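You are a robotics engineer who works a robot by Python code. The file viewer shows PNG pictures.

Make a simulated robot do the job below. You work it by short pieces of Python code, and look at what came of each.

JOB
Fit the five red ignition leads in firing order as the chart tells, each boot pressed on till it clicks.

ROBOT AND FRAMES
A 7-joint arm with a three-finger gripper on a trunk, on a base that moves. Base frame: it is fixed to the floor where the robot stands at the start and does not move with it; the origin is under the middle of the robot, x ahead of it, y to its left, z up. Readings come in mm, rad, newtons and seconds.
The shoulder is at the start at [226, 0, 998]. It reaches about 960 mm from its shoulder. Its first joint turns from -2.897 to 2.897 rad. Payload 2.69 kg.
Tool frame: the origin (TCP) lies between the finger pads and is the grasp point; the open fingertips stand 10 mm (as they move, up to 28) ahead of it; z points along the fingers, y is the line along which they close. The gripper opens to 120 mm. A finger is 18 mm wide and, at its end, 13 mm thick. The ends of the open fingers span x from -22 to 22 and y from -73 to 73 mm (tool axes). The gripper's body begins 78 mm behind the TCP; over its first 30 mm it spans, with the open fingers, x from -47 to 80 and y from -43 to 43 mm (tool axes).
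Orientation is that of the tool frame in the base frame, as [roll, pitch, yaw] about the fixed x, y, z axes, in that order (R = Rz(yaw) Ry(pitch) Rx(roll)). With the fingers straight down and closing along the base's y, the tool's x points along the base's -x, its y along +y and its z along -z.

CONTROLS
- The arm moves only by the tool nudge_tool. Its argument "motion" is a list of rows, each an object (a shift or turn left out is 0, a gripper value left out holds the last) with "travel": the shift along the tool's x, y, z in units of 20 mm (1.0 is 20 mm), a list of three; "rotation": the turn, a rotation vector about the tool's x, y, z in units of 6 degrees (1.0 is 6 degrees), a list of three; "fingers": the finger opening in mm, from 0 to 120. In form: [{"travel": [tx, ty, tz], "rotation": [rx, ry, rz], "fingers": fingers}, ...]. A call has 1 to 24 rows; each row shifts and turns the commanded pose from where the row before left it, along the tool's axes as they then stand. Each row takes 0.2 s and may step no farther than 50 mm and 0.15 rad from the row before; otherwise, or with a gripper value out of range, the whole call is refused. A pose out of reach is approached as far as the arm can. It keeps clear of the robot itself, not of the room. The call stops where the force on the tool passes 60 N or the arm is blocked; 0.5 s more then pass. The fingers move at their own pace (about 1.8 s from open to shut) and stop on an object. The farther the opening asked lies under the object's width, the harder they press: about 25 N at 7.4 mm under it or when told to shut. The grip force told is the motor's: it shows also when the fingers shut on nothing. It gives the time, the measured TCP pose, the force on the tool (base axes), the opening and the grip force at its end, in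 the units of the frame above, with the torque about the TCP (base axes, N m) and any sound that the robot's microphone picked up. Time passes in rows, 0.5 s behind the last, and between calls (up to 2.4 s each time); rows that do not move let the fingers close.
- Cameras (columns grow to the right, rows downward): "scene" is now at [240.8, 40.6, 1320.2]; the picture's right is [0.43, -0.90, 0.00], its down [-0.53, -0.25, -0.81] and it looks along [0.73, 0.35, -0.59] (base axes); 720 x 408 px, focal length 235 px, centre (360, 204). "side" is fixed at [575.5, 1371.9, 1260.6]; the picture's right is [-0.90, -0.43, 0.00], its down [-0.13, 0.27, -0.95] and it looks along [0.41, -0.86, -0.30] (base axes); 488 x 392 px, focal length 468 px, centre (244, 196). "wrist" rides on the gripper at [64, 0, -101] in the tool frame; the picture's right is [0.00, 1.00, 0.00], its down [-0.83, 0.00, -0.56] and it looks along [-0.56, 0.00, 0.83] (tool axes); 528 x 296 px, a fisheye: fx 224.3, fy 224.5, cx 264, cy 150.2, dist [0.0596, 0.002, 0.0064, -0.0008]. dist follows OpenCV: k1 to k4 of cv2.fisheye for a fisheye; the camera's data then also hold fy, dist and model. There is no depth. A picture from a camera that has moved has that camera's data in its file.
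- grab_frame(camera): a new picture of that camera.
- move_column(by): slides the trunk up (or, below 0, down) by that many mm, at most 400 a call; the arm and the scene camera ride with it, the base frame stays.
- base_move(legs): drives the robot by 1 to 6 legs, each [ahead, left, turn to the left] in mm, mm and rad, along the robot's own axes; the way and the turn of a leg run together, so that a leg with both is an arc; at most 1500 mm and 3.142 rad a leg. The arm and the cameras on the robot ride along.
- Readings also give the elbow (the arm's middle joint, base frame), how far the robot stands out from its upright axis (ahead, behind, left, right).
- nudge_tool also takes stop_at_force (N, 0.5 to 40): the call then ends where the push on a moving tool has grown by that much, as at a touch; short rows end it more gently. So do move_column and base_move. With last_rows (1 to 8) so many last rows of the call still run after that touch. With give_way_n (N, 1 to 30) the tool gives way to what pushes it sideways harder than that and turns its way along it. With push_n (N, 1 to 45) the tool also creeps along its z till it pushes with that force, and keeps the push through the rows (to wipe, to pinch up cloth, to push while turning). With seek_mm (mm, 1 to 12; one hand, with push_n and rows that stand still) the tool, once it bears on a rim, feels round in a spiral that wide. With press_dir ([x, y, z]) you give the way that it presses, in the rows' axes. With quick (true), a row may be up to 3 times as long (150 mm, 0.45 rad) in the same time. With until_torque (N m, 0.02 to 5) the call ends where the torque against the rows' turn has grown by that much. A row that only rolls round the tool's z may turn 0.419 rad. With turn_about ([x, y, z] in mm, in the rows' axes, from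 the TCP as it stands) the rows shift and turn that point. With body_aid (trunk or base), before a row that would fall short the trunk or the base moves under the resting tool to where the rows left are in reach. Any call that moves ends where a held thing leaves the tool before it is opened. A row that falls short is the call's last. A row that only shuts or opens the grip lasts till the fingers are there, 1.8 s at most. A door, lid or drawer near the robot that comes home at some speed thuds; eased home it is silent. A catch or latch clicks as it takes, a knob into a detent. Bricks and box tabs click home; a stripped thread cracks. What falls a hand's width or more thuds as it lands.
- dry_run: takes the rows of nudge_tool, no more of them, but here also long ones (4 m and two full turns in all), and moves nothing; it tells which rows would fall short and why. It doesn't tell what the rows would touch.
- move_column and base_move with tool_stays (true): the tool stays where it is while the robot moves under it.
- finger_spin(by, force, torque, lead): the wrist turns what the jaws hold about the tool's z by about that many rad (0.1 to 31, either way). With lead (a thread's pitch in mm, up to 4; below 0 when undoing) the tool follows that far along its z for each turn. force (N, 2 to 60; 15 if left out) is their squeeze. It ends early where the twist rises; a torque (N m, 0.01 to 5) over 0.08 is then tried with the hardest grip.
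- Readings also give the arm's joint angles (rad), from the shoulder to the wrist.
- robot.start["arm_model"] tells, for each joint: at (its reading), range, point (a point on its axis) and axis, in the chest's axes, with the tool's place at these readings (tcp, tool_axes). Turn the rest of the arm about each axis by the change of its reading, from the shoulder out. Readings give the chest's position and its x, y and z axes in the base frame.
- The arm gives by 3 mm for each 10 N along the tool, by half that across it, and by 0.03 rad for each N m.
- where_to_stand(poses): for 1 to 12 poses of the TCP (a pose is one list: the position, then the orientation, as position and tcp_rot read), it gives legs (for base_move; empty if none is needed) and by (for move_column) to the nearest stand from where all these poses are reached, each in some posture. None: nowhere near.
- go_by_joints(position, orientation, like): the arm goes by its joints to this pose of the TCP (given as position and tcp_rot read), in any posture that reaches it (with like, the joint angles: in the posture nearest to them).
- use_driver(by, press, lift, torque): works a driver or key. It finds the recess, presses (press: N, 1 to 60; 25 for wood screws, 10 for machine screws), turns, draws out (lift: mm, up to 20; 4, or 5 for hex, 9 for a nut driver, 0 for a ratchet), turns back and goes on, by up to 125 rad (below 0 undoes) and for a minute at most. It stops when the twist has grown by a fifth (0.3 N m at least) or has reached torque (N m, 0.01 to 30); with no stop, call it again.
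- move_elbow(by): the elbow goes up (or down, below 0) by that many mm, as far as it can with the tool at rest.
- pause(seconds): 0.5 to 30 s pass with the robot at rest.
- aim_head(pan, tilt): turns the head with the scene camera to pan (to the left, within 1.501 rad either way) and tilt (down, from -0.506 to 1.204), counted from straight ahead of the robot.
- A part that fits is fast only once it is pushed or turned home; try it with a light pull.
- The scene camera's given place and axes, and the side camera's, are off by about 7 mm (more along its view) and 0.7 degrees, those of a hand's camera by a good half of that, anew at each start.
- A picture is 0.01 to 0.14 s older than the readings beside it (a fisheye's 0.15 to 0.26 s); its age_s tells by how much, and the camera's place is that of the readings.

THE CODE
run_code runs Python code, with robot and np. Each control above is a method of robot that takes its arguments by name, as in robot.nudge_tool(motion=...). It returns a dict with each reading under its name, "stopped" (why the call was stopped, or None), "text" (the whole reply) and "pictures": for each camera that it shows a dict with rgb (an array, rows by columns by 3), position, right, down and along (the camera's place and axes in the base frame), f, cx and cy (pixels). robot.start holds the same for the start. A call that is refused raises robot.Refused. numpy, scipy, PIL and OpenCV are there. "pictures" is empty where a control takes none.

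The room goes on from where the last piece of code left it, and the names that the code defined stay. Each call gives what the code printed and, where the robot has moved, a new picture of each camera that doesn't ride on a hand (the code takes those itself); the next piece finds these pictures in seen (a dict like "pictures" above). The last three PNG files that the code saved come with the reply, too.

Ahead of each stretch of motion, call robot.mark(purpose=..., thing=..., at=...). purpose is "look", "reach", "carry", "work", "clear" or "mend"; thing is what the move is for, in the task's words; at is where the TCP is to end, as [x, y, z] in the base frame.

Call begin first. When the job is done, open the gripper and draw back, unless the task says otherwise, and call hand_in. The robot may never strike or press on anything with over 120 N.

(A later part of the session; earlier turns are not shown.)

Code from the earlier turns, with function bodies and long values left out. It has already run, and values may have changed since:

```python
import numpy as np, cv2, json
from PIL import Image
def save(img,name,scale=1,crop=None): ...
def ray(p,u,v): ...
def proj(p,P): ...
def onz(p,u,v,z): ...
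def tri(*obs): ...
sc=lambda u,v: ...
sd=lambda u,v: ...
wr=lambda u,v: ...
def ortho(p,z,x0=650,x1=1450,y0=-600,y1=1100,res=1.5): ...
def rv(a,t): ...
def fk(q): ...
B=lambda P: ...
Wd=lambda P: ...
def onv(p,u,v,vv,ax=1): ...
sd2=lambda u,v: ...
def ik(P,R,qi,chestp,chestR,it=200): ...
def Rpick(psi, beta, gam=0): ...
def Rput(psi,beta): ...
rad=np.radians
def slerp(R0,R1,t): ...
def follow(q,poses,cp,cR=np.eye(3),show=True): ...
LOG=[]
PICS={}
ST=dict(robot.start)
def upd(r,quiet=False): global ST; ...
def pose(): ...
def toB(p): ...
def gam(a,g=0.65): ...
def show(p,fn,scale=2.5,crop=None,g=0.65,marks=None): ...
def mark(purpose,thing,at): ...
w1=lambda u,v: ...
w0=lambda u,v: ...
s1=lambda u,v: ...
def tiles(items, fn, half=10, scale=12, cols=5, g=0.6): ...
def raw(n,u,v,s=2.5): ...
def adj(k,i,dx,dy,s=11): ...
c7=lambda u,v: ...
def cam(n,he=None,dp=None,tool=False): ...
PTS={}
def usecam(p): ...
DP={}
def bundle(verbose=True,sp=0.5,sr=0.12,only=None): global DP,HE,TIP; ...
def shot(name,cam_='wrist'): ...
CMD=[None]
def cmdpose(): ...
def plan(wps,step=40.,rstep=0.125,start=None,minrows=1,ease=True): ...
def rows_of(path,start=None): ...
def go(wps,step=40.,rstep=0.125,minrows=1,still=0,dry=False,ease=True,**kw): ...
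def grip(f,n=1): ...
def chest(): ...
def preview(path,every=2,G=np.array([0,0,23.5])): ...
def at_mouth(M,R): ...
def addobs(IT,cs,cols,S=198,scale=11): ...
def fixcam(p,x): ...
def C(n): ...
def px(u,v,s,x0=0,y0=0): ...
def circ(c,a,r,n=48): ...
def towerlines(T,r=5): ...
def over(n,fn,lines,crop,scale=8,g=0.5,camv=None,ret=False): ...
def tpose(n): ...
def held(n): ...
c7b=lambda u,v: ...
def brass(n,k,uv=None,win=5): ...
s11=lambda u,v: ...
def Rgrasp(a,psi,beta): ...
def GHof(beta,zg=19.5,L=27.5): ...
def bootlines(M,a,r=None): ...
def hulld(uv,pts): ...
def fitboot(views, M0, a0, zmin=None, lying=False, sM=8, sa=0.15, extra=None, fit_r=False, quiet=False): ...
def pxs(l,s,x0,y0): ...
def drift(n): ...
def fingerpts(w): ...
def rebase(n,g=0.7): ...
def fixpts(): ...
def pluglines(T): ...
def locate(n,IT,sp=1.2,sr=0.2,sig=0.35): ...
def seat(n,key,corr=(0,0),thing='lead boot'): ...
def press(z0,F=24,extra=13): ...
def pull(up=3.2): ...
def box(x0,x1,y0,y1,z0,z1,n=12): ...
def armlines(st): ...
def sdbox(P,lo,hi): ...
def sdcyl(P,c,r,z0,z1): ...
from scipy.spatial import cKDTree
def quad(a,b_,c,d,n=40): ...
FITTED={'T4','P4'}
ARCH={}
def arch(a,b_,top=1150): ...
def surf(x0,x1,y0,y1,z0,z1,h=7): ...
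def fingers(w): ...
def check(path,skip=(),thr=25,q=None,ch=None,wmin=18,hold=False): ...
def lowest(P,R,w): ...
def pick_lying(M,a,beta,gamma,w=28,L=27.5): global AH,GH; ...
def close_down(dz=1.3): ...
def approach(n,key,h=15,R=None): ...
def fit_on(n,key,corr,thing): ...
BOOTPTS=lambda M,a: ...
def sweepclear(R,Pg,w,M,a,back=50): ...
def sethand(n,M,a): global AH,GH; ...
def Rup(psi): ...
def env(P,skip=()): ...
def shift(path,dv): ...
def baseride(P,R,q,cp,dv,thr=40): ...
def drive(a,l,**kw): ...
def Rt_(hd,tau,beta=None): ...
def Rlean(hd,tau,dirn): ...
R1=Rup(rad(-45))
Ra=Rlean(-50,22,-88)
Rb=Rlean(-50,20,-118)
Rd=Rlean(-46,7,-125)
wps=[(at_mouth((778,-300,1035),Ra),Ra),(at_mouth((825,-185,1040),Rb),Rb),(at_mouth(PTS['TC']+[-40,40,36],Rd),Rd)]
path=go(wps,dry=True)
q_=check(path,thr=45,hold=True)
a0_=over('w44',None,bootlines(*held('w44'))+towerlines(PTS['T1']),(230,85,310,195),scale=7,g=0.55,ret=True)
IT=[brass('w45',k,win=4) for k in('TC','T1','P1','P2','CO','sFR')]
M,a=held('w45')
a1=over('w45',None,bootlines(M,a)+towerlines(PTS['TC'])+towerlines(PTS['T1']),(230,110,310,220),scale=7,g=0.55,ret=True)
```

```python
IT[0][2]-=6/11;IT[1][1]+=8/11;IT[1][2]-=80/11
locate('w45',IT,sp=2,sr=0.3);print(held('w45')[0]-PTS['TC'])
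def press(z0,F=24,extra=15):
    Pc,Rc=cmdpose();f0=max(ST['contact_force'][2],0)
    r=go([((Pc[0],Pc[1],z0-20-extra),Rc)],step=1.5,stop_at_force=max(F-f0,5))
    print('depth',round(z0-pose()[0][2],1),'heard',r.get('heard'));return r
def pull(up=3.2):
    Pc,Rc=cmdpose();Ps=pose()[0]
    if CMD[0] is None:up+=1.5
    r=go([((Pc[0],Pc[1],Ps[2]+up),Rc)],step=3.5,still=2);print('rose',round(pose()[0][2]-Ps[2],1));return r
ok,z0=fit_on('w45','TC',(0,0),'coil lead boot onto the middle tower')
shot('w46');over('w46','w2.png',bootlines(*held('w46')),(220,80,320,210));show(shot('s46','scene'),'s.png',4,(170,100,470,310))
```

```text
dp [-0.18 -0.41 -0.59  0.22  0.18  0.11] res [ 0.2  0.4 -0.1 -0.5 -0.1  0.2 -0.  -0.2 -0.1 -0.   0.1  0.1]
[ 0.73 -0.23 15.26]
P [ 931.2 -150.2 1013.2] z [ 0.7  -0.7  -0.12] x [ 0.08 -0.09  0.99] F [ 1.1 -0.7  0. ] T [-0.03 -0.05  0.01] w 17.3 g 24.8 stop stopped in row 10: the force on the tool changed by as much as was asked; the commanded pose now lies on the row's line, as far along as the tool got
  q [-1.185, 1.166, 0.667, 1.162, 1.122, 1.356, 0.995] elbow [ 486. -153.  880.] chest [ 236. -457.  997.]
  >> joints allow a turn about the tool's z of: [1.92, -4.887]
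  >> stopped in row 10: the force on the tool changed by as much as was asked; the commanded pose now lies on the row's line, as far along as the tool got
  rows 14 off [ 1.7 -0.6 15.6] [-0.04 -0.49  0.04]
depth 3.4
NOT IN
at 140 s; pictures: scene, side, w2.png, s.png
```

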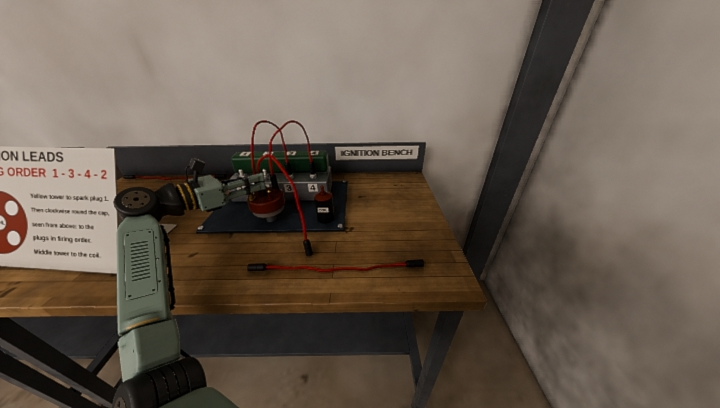

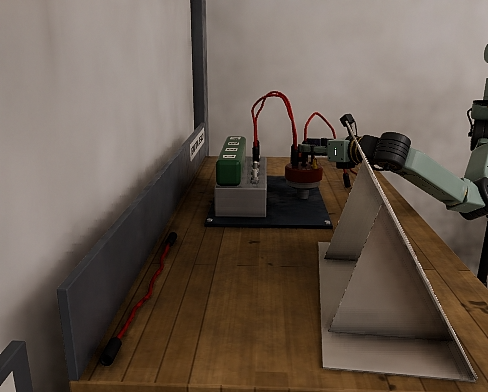

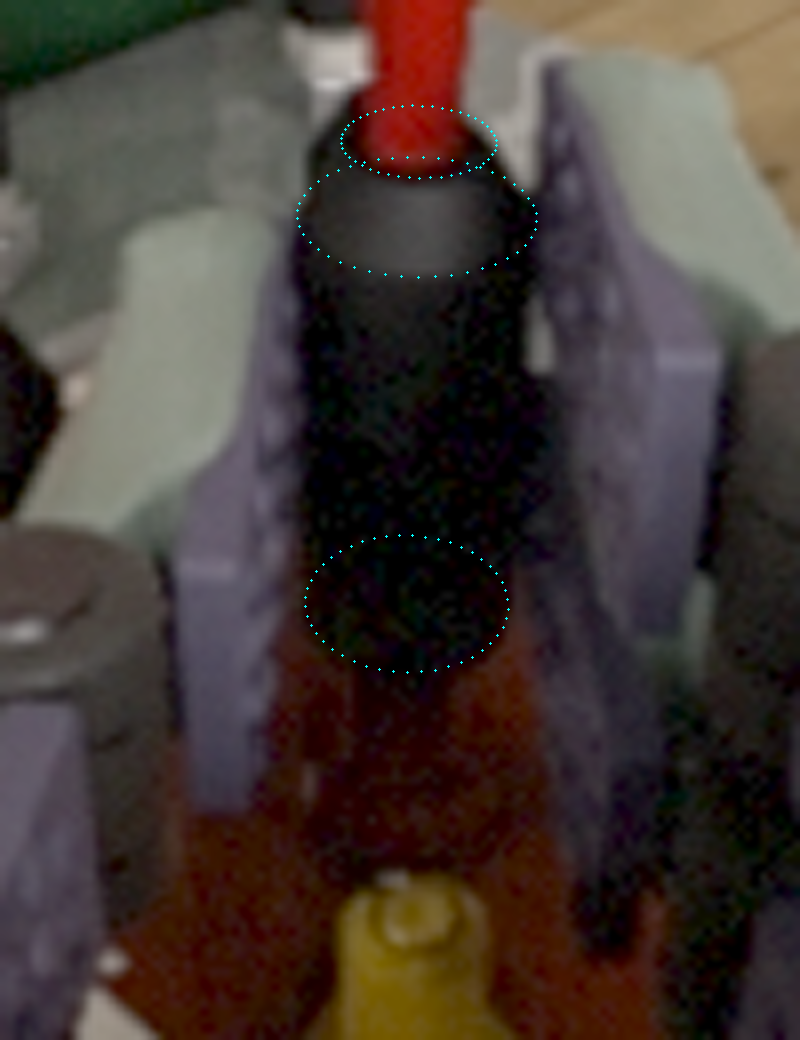

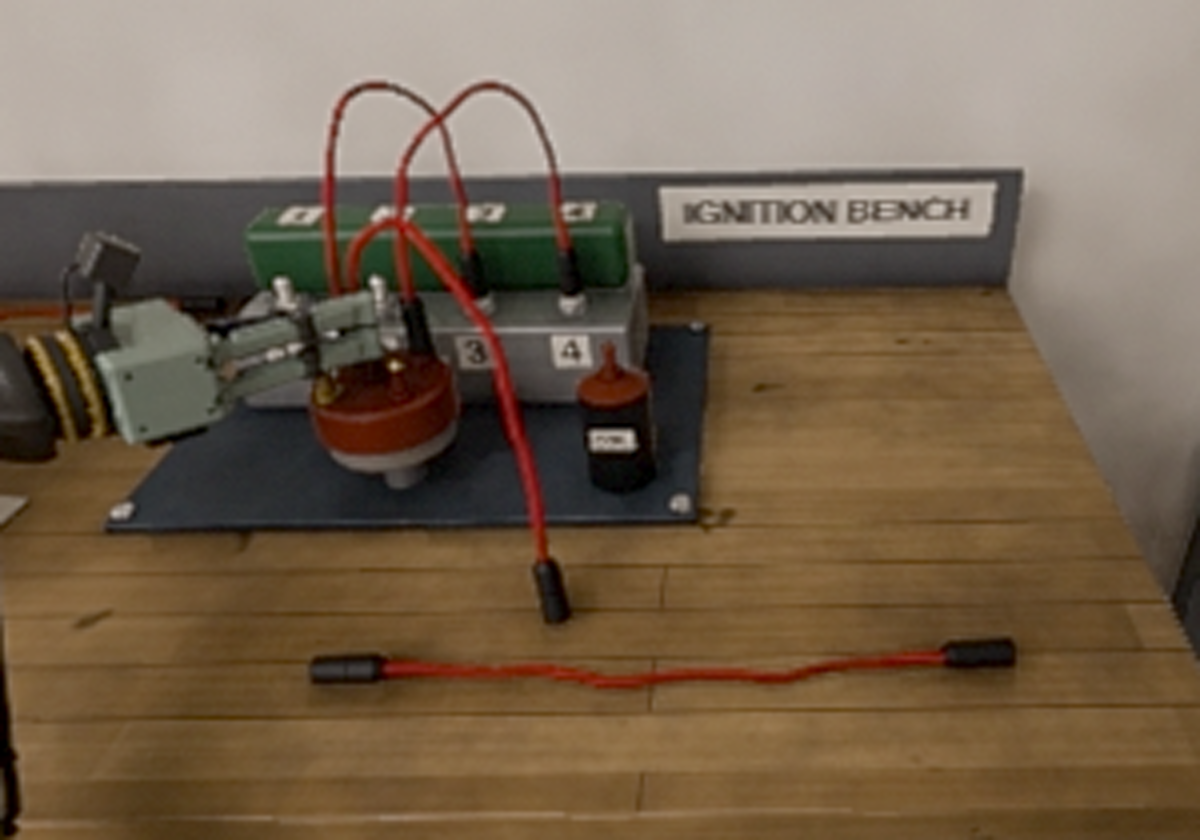

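```python
IT=[['w46',*px(417,912,8,220,80),'T1']]+[brass('w46',k,win=4) for k in('P1','P2','CO','sFR')];tiles(IT,'t.png',half=9,scale=11,cols=5)
locate('w46',IT,sp=2,sr=0.3);M,a=held('w46');P,R=tpose('w46');print(M-PTS['TC'],a,'in tool axes',R.T@((M-PTS['TC'])*[1,1,0]))
for l in LOG[-2:]:print(B(l['contact_force']),B(l['ft_torque']))
over('w46','w2.png',bootlines(M,a)+towerlines(PTS['TC'])+towerlines(PTS['T1'])+[circ(PTS['TC']-[0,0,h],[0,0,1],8) for h in(21,27)],(235,130,305,215),scale=11,g=0.45)
shot('d46','side');over('d46','d.png',bootlines(M,a)+towerlines(PTS['TC']),(285,135,325,175),scale=18,g=0.5)
```

```text
dp [-0.21  0.62 -0.55  0.06 -0.14 -0.09] res [-0.   0.1 -0.1  0.1  0.5 -0.4 -0.4 -0.1  0.1  0.1]
[-0.16 -0.16 -2.95] [ 0.01 -0.   -1.  ] in tool axes [0.   0.23 0.  ]
[ 0.49 -0.41  0.1 ] [ 0.03 -0.02 -0.02]
[ 1.14 -0.66  0.  ] [-0.03 -0.05  0.01]
at 140 s; pictures: t.png, w2.png, d.png
```

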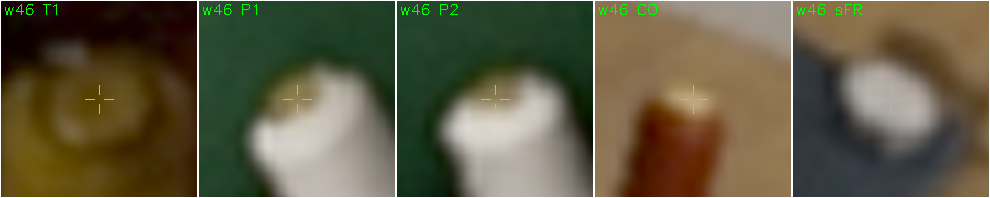

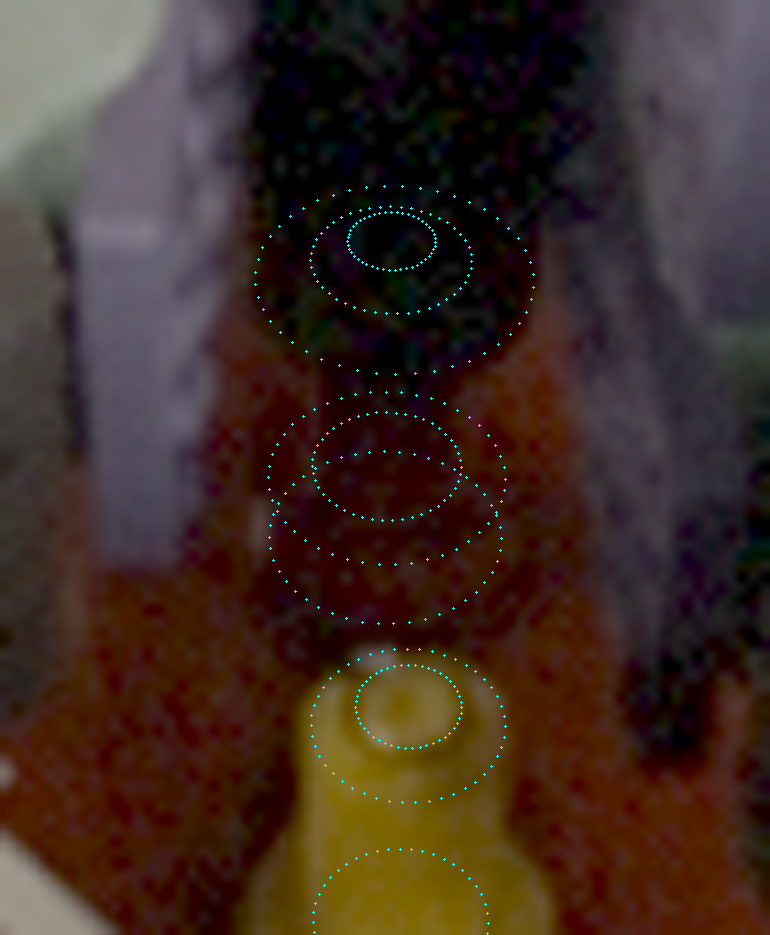

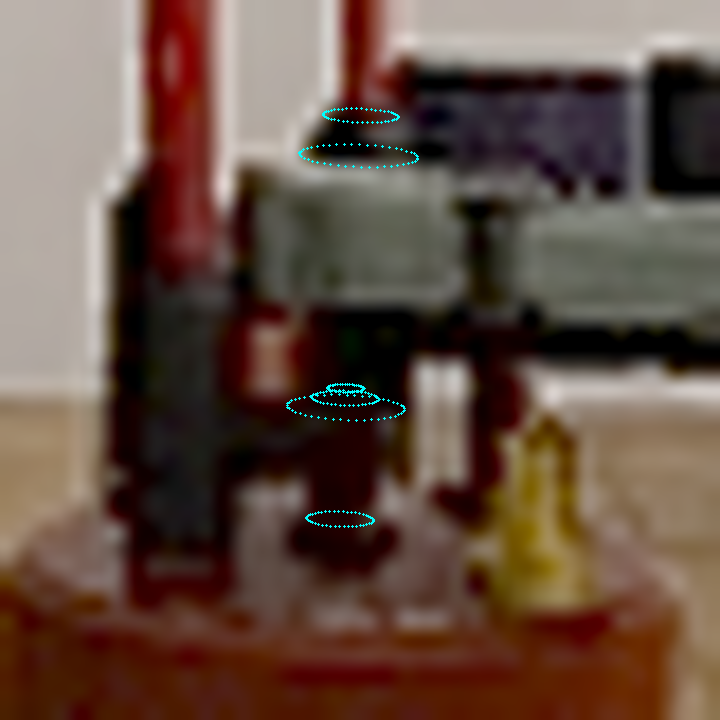

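```python
Pc,Rc=cmdpose();h=np.array([0.707,-0.707,0])
r=go([(Pc+0.6*h-[0,0,3],Rc),(Pc+0.6*h-[0,0,17],Rc)],step=1.6,stop_at_force=10)
depth=z0-pose()[0][2];print('depth',depth)
if depth>8:
    r=press(z0)
    if 'snap' in str(r.get('heard')):r=pull(3.0)
shot('w47');over('w47','w2.png',bootlines(*held('w47')),(220,80,320,210))
```

```text
P [ 931.1 -151.2  999.9] z [ 0.7  -0.7  -0.11] x [ 0.07 -0.08  0.99] F [ 0.3 -1.7  9.7] T [-0.16 -0.18  0.  ] w 17.3 g 25.0 stop None
  q [-1.185, 1.141, 0.67, 1.166, 1.124, 1.351, 1.014] elbow [ 484. -155.  876.] chest [ 235. -458.  997.]
  >> joints allow a turn about the tool's z of: [1.92, -4.887]
  rows 11 off [-0.5 -0.6  3.7] [-0.4  -0.24 -0.11]
depth 16.68289632203016
P [ 932.9 -151.7  994.6] z [ 0.71 -0.7  -0.11] x [ 0.07 -0.08  0.99] F [ 0.7 -2.3  3.2] T [-0.15 -0.1  -0.07] w 17.3 g 24.7 stop stopped in row 10: the force on the tool changed by as much as was asked; the commanded pose now lies on the row's line, as far along as the tool got
  q [-1.19, 1.131, 0.672, 1.173, 1.126, 1.346, 1.018] elbow [ 484. -153.  867.] chest [ 235. -458.  997.]
  >> joints allow a turn about the tool's z of: [1.92, -4.887]
  >> heard: snap
  >> stopped in row 10: the force on the tool changed by as much as was asked; the commanded pose now lies on the row's line, as far along as the tool got
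  rows 10 off [ 1.2 -1.1 13. ] [-0.39 -0.25  0.18]
depth 22.0 heard snap
P [ 933.4 -151.8  995. ] z [ 0.7  -0.7  -0.12] x [ 0.09 -0.09  0.99] F [-1.2  0.3 -5.1] T [-0.    0.02 -0.02] w 17.3 g 25.5 stop None
  q [-1.189, 1.143, 0.677, 1.164, 1.127, 1.358, 1.011] elbow [ 485. -155.  871.] chest [ 235. -458.  996.]
  >> mean force: [-0.32, -1.02, -4.6]
  >> joints allow a turn about the tool's z of: [1.92, -4.887]
  rows 2 off [ 0.5 -0.1 -4.1] [ 0.49  0.89 -0.34]
rose 0.4
at 146 s; pictures: scene, side, w2.png
```

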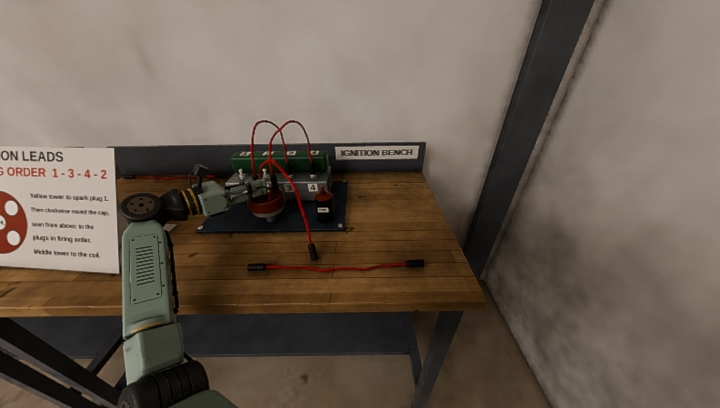

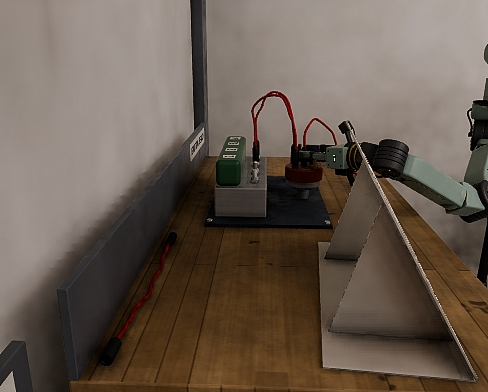

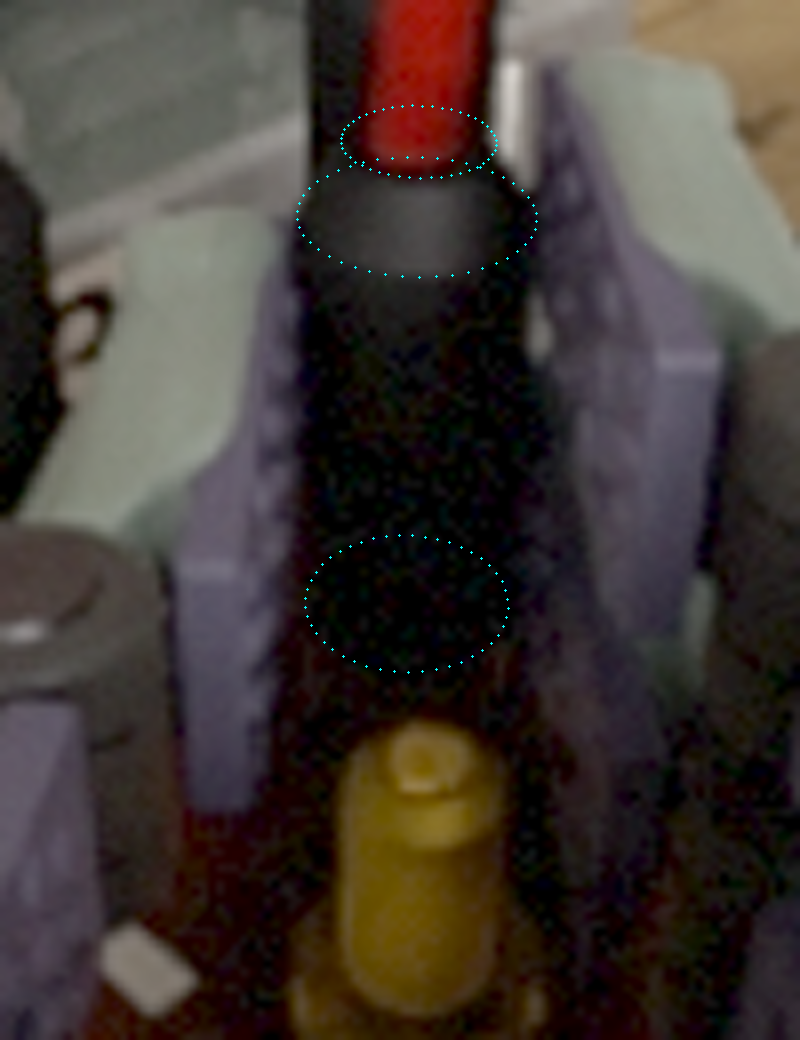

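```python
FITTED.add('TC')
Pc,Rc=cmdpose();mark('clear','coil lead boot on the middle tower',Pc-70*h+[0,0,35])
grip(22.5)
go([(Pc-18*h+[0,0,9],Rc),(Pc-70*h+[0,0,35],Rc,32)],step=28)
show(shot('w48'),'w.png');show(shot('s48','scene'),'s.png',7,(240,140,380,290),g=0.6);show(shot('d48','side'),'d.png',6,(270,80,440,230),g=0.55)
```

```text
P [ 930.  -151.7  996.1] z [ 0.7  -0.7  -0.12] x [ 0.09 -0.09  0.99] F [-0.5  0.3 -0.2] T [-0.   -0.01  0.01] w 21.8 g 0.0 stop None
  q [-1.19, 1.141, 0.677, 1.168, 1.127, 1.358, 1.011] elbow [ 484. -151.  873.] chest [ 234. -458.  996.]
  >> mean force: [0.02, -0.28, -0.1]
  >> joints allow a turn about the tool's z of: [1.92, -4.887]
P [ 881.2 -102.  1035.3] z [ 0.7  -0.7  -0.12] x [ 0.09 -0.09  0.99] F [-0.5  0.1  0.5] T [-0.04 -0.01  0.  ] w 32.1 g 0.0 stop None
  q [-1.264, 1.213, 0.63, 1.112, 1.073, 1.471, 0.997] elbow [ 461. -133.  899.] chest [ 234. -458.  996.]
  >> joints allow a turn about the tool's z of: [1.92, -4.712]
  rows 6 off [-2.2  0.2  1.2] [ 0.47  0.83 -0.34]
at 150 s; pictures: scene, side, w.png, s.png, d.png
```

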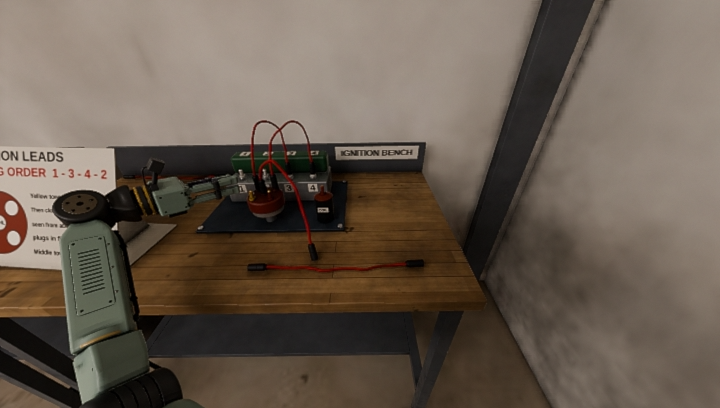

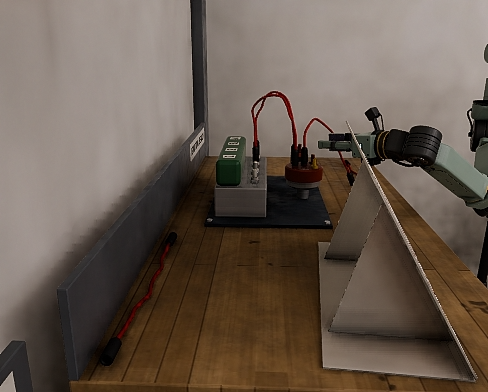

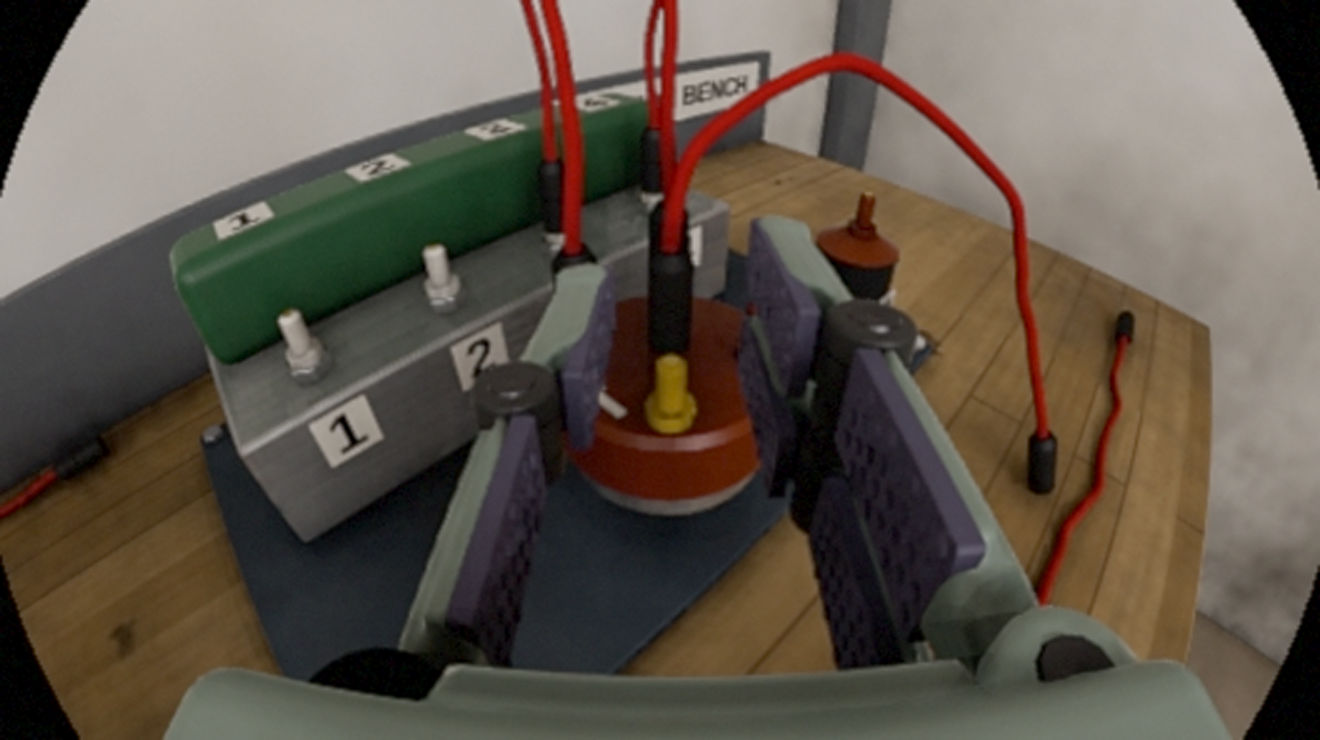

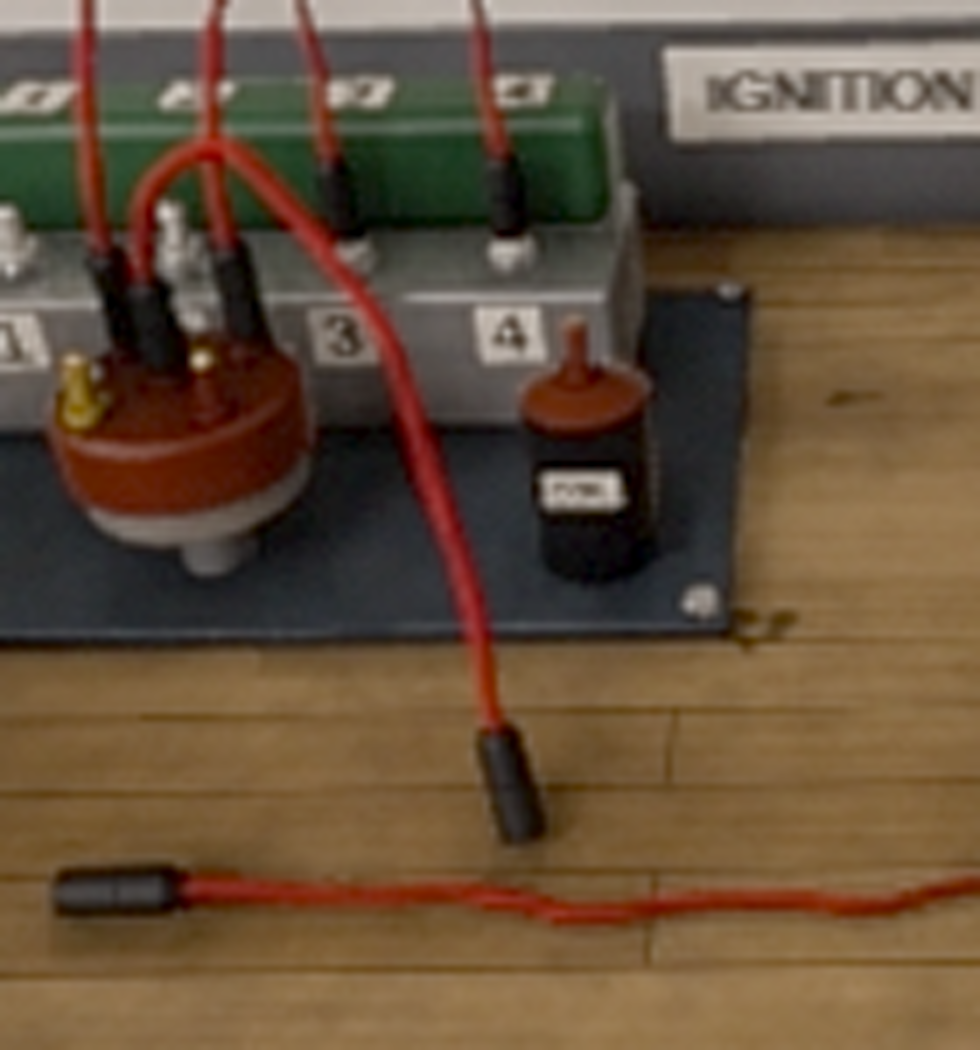

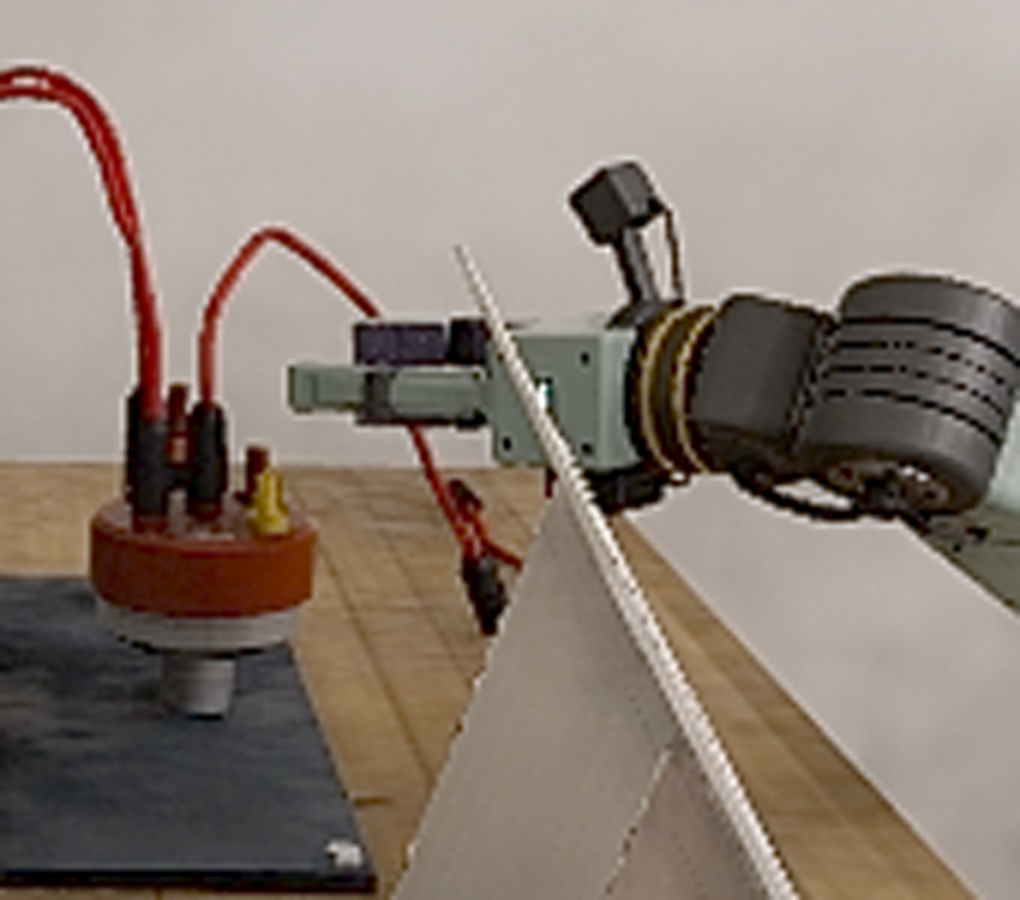

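```python
show(PICS['w48'],'a.png',2.5);show(PICS['s48'],'b.png',2);show(PICS['d48'],'c.png',2.5)
```

```text
at 150 s; pictures: a.png, b.png, c.png
```

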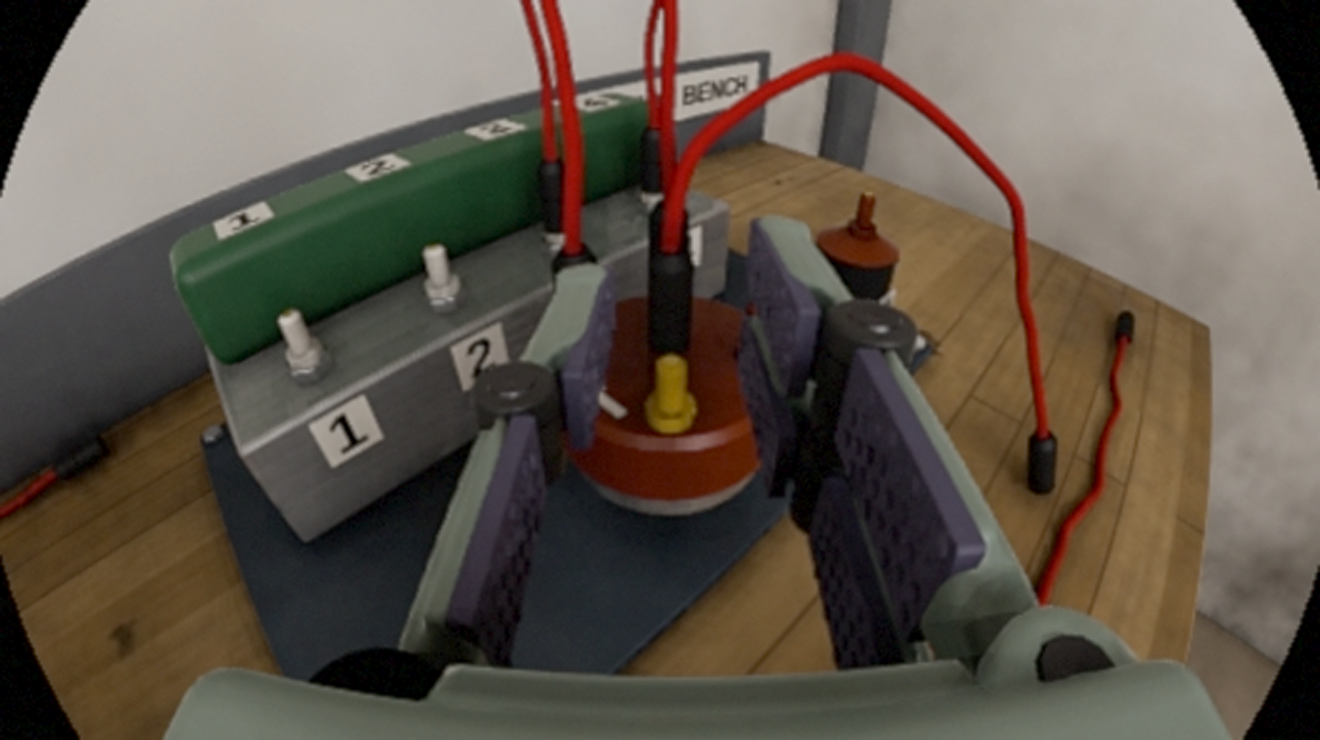

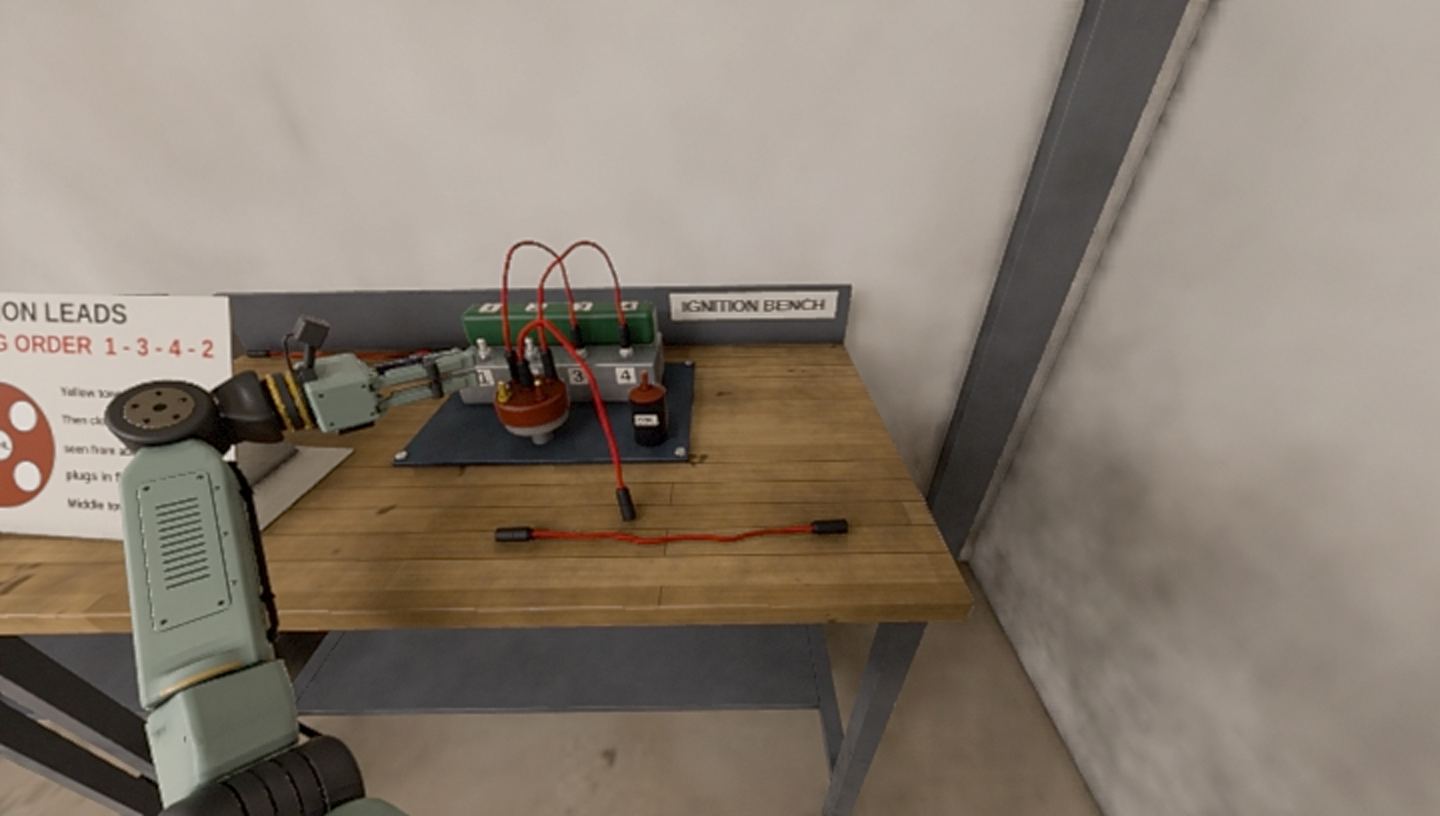

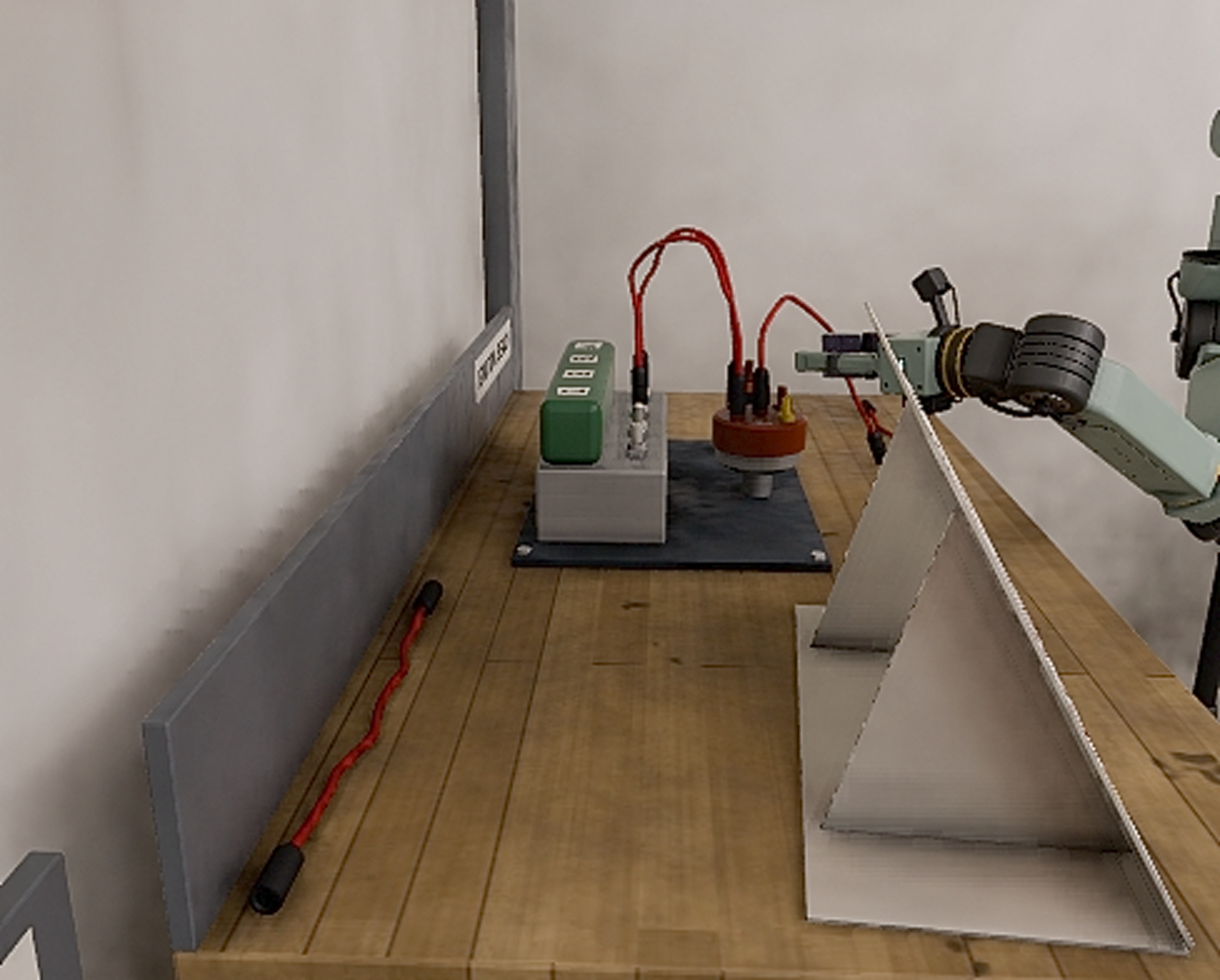

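```python
print(DP.get('w48'),DP.get('w47'),drift('w48'))
show(PICS['w48'],'a.png',14,(395,160,440,210),0.55);show(PICS['s48'],'b.png',16,(295,232,335,272),0.55);show(PICS['d48'],'c.png',16,(332,155,372,195),0.55)
IT=[brass('w48',k) for k in('P1','P2','CO')];print(IT)
```

```text
None None (array([-1.3,  1.2,  0.6]), array([ 0.33,  1.  , -0.12]))
[['w48', np.float64(115.08102477300228), np.float64(125.28682467934173), 'P1'], ['w48', np.float64(172.91428546327796), np.float64(100.01917897976797), 'P2'], ['w48', np.float64(350.8418772137195), np.float64(69.41201366820016), 'CO']]
at 150 s; pictures: a.png, b.png, c.png
```

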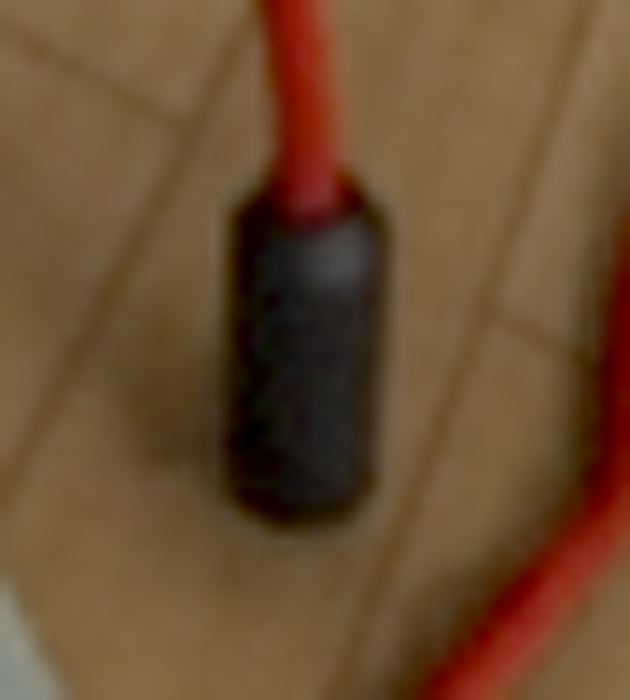

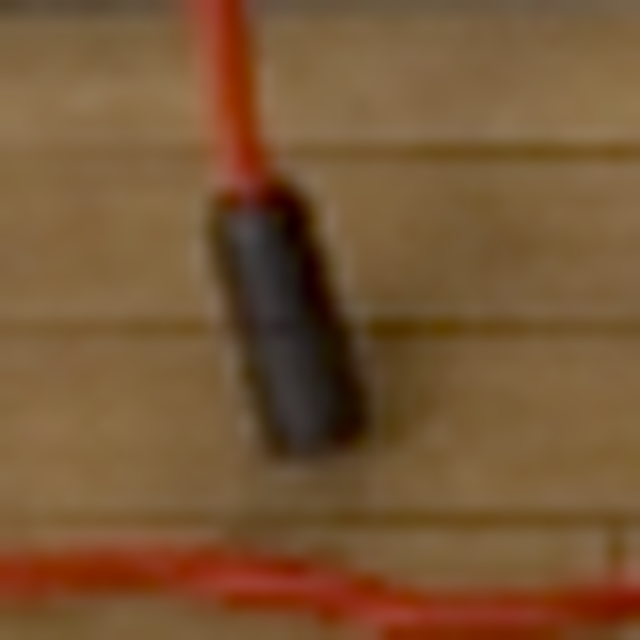

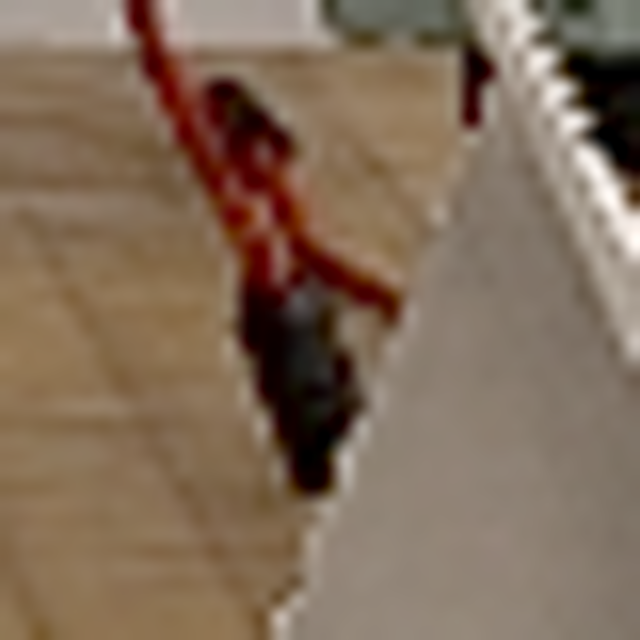

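```python
IT=[['w48',*px(291,314,2.5),'P1'],['w48',*px(434,249,2.5),'P2'],['w48',*px(868,196,2.5),'CO'],['w48',*px(671,360,2.5),'T1']]
locate('w48',IT,1.2,0.25,0.6)
ow=pxs([(229,240),(227,330),(224,450),(240,505),(295,530),(360,505),(378,450),(386,330),(389,235),(365,190),(245,195)],14,395,160)
os_=pxs([(210,230),(228,310),(250,400),(268,450),(320,457),(368,430),(358,350),(335,275),(308,200)],16,295,232)
od=pxs([(243,330),(262,390),(285,450),(335,310),(355,380)],16,332,155)
Mc,ac=fitboot([(C('w48'),ow,px(308,222,14,395,160)),(C('s48'),os_,px(247,200,16,295,232)),(C('d48'),od,None)],np.array([790,-325,863.]),[-0.3,-0.3,-0.9],zmin=860,sM=15,sa=0.4)
Mc2,ac2=fitboot([(C('w48'),ow,px(308,222,14,395,160))],Mc,ac,zmin=860,sM=15,sa=0.1)
Mc3,ac3=fitboot([(C('s48'),os_,px(247,200,16,295,232))],Mc,ac,zmin=860,sM=15,sa=0.1)
a=over('w48','',bootlines(Mc,ac),(395,160,440,210),10,ret=True);b=over('s48','',bootlines(Mc,ac),(290,228,340,278),10,ret=True);c=over('d48','',bootlines(Mc,ac),(327,150,377,200),10,ret=True)
Image.fromarray(np.hstack([a,b,c])).save('a.png')
```

```text
dp [-1.89  0.57  1.38 -0.11 -0.22  0.01] res [-0.8  0.1  0.2 -0.5  0.2 -0.4  0.1  0.5]
M [ 784.2 -329.5  864.9] a [-0.36 -0.23 -0.9 ] r 8.69 sd [0.42 0.55 0.47 0.02 0.02 0.05] cost 9.7
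M [ 784.2 -331.1  863.9] a [-0.37 -0.23 -0.9 ] r 8.69 sd [0.42 1.04 0.71 0.02 0.02 0.05] cost 0.4
M [ 786.  -328.7  863.5] a [-0.33 -0.21 -0.92] r 8.70 sd [1.95 0.92 0.93 0.07 0.05 0.05] cost 0.9
at 150 s; pictures: a.png
```

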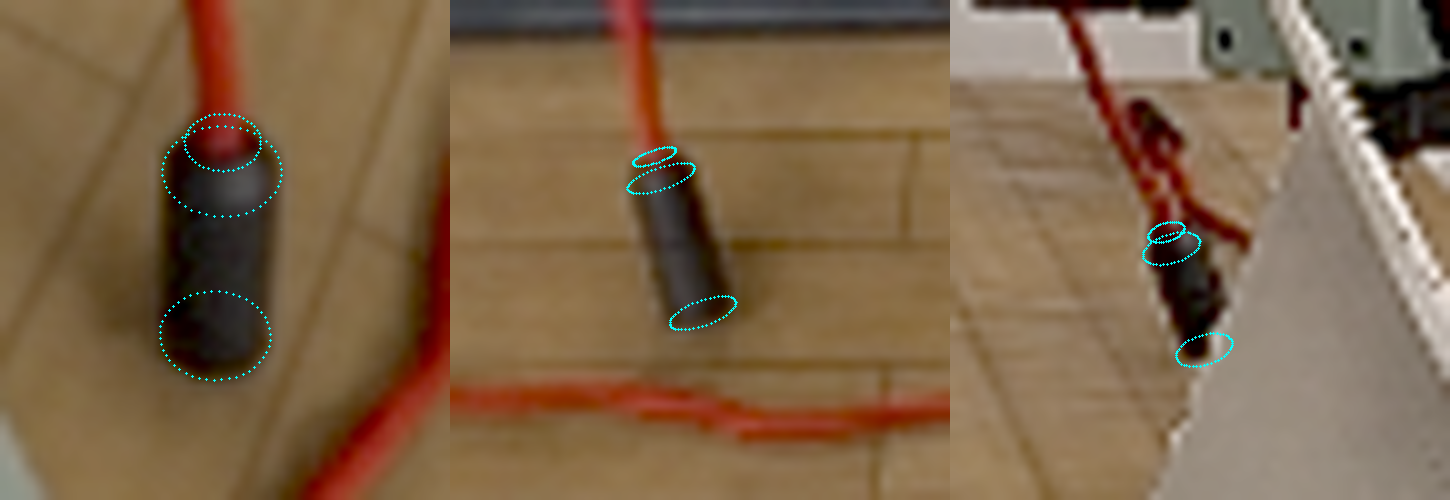

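```python
rebase('w48',0.9)
Mc=np.array([784.4,-330.2,864.0]);ac=np.array([-0.36,-0.23,-0.90]);ac/=np.linalg.norm(ac)
def cable3d(n1,l1,n2,l2,rng=(60,700)):
    l2=np.array(l2,float);t=np.linspace(0,len(l2)-1,300);L2=np.stack([np.interp(t,np.arange(len(l2)),l2[:,i]) for i in(0,1)],1);T=cKDTree(L2);out=[]
    for u,v in l1:
        o,d=ray(C(n1),u,v);s=np.arange(*rng,1.);X=o+np.outer(s,d);e=T.query(proj(C(n2),X))[0];out.append(X[e.argmin()])
    return np.array(out)
cw=pxs([(700,140),(750,100),(800,72),(840,62),(880,75),(930,110),(980,160),(1015,200),(1022,260),(1030,330),(1043,437)],2.5,0,0)
cs=pxs([(525,360),(523,335),(537,322),(555,330),(580,355),(595,380),(605,420),(615,455),(623,490)],2,0,0)
K=cable3d('w48',cw,'s48',cs);print(K.round())
def dens(K,n=120):
    K=np.array(K,float);t=np.linspace(0,len(K)-1,n);return np.stack([np.interp(t,np.arange(len(K)),K[:,i]) for i in range(3)],1)
ARCH['C']=dens(np.vstack([PTS['TC']+[0,0,24],K]))
print(ARCH.keys(),FITTED)
for psi in(-25,-10,5):
    beta=rad(30);Rg=Rgrasp(ac,rad(psi),beta);gh,ah=GHof(beta,19.5,27.5);Pg=Mc-Rg@gh;Pp=Pg-Rg[:,2]*55
    P0,R0=cmdpose()
    wps=[((800,-120,1030),slerp(R0,Rg,0.25),40),((745,-230,985),slerp(R0,Rg,0.7),42),(Pp,Rg,42)]
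    print(psi,'Pg',Pg.round(1),'z',Rg[:,2].round(2),'y',Rg[:,1].round(2),'low',lowest(Pg,Rg,42),lowest(Pg,Rg,18))
    path=go(wps,dry=True);check(path,thr=30)
```

```text
[[ 950. -182. 1049.]
 [ 949. -208. 1060.]
 [ 929. -210. 1074.]
 [ 917. -215. 1080.]
 [ 901. -213. 1079.]
 [ 896. -253. 1064.]
 [ 877. -277. 1045.]
 [ 860. -291. 1030.]
 [ 849. -298. 1002.]
 [ 833. -306.  967.]
 [ 799. -322.  902.]]
dict_keys(['4', '3', 'C']) {'P4', 'T4', 'P3', 'T3', 'TC'}
-25 Pg [ 783.6 -313.3  901.3] z [ 0.55 -0.54 -0.64] y [-0.39 -0.84  0.37] low 864.7067405148495 869.1697589517145
11 every row is in reach
rows 11 ik err 0.000 qmin [-1.65  1.09  0.63  1.15  1.08  1.47 -0.1 ] qmax [-1.29  1.21  0.98  2.07  1.35  1.51  0.96] end elbow [ 345. -124.  858.] wrist [ 623. -157. 1086.]

-10 Pg [ 782.4 -317.2  902.7] z [ 0.61 -0.34 -0.71] y [-0.17 -0.94  0.31] low 866.7067909179839 870.375833586582
11 every row is in reach
rows 11 ik err 0.000 qmin [-1.7   1.11  0.64  1.16  1.08  1.42 -0.44] qmax [-1.29  1.23  1.01  2.24  1.51  1.47  0.95] end elbow [ 335. -112.  892.] wrist [ 604. -218. 1109.]

5 Pg [ 782.2 -321.6  903.9] z [ 0.62 -0.12 -0.77] y [ 0.09 -0.97  0.21] low 869.6039749724378 871.0742505193454
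12 every row is in reach
rows 12 ik err 0.000 qmin [-1.74  1.12  0.64  1.17  1.09  1.38 -0.84] qmax [-1.3   1.38  1.04  2.35  1.67  1.48  0.94] end elbow [ 352. -101.  945.] wrist [ 601. -288. 1128.]
at 150 s; pictures: scene, side
```

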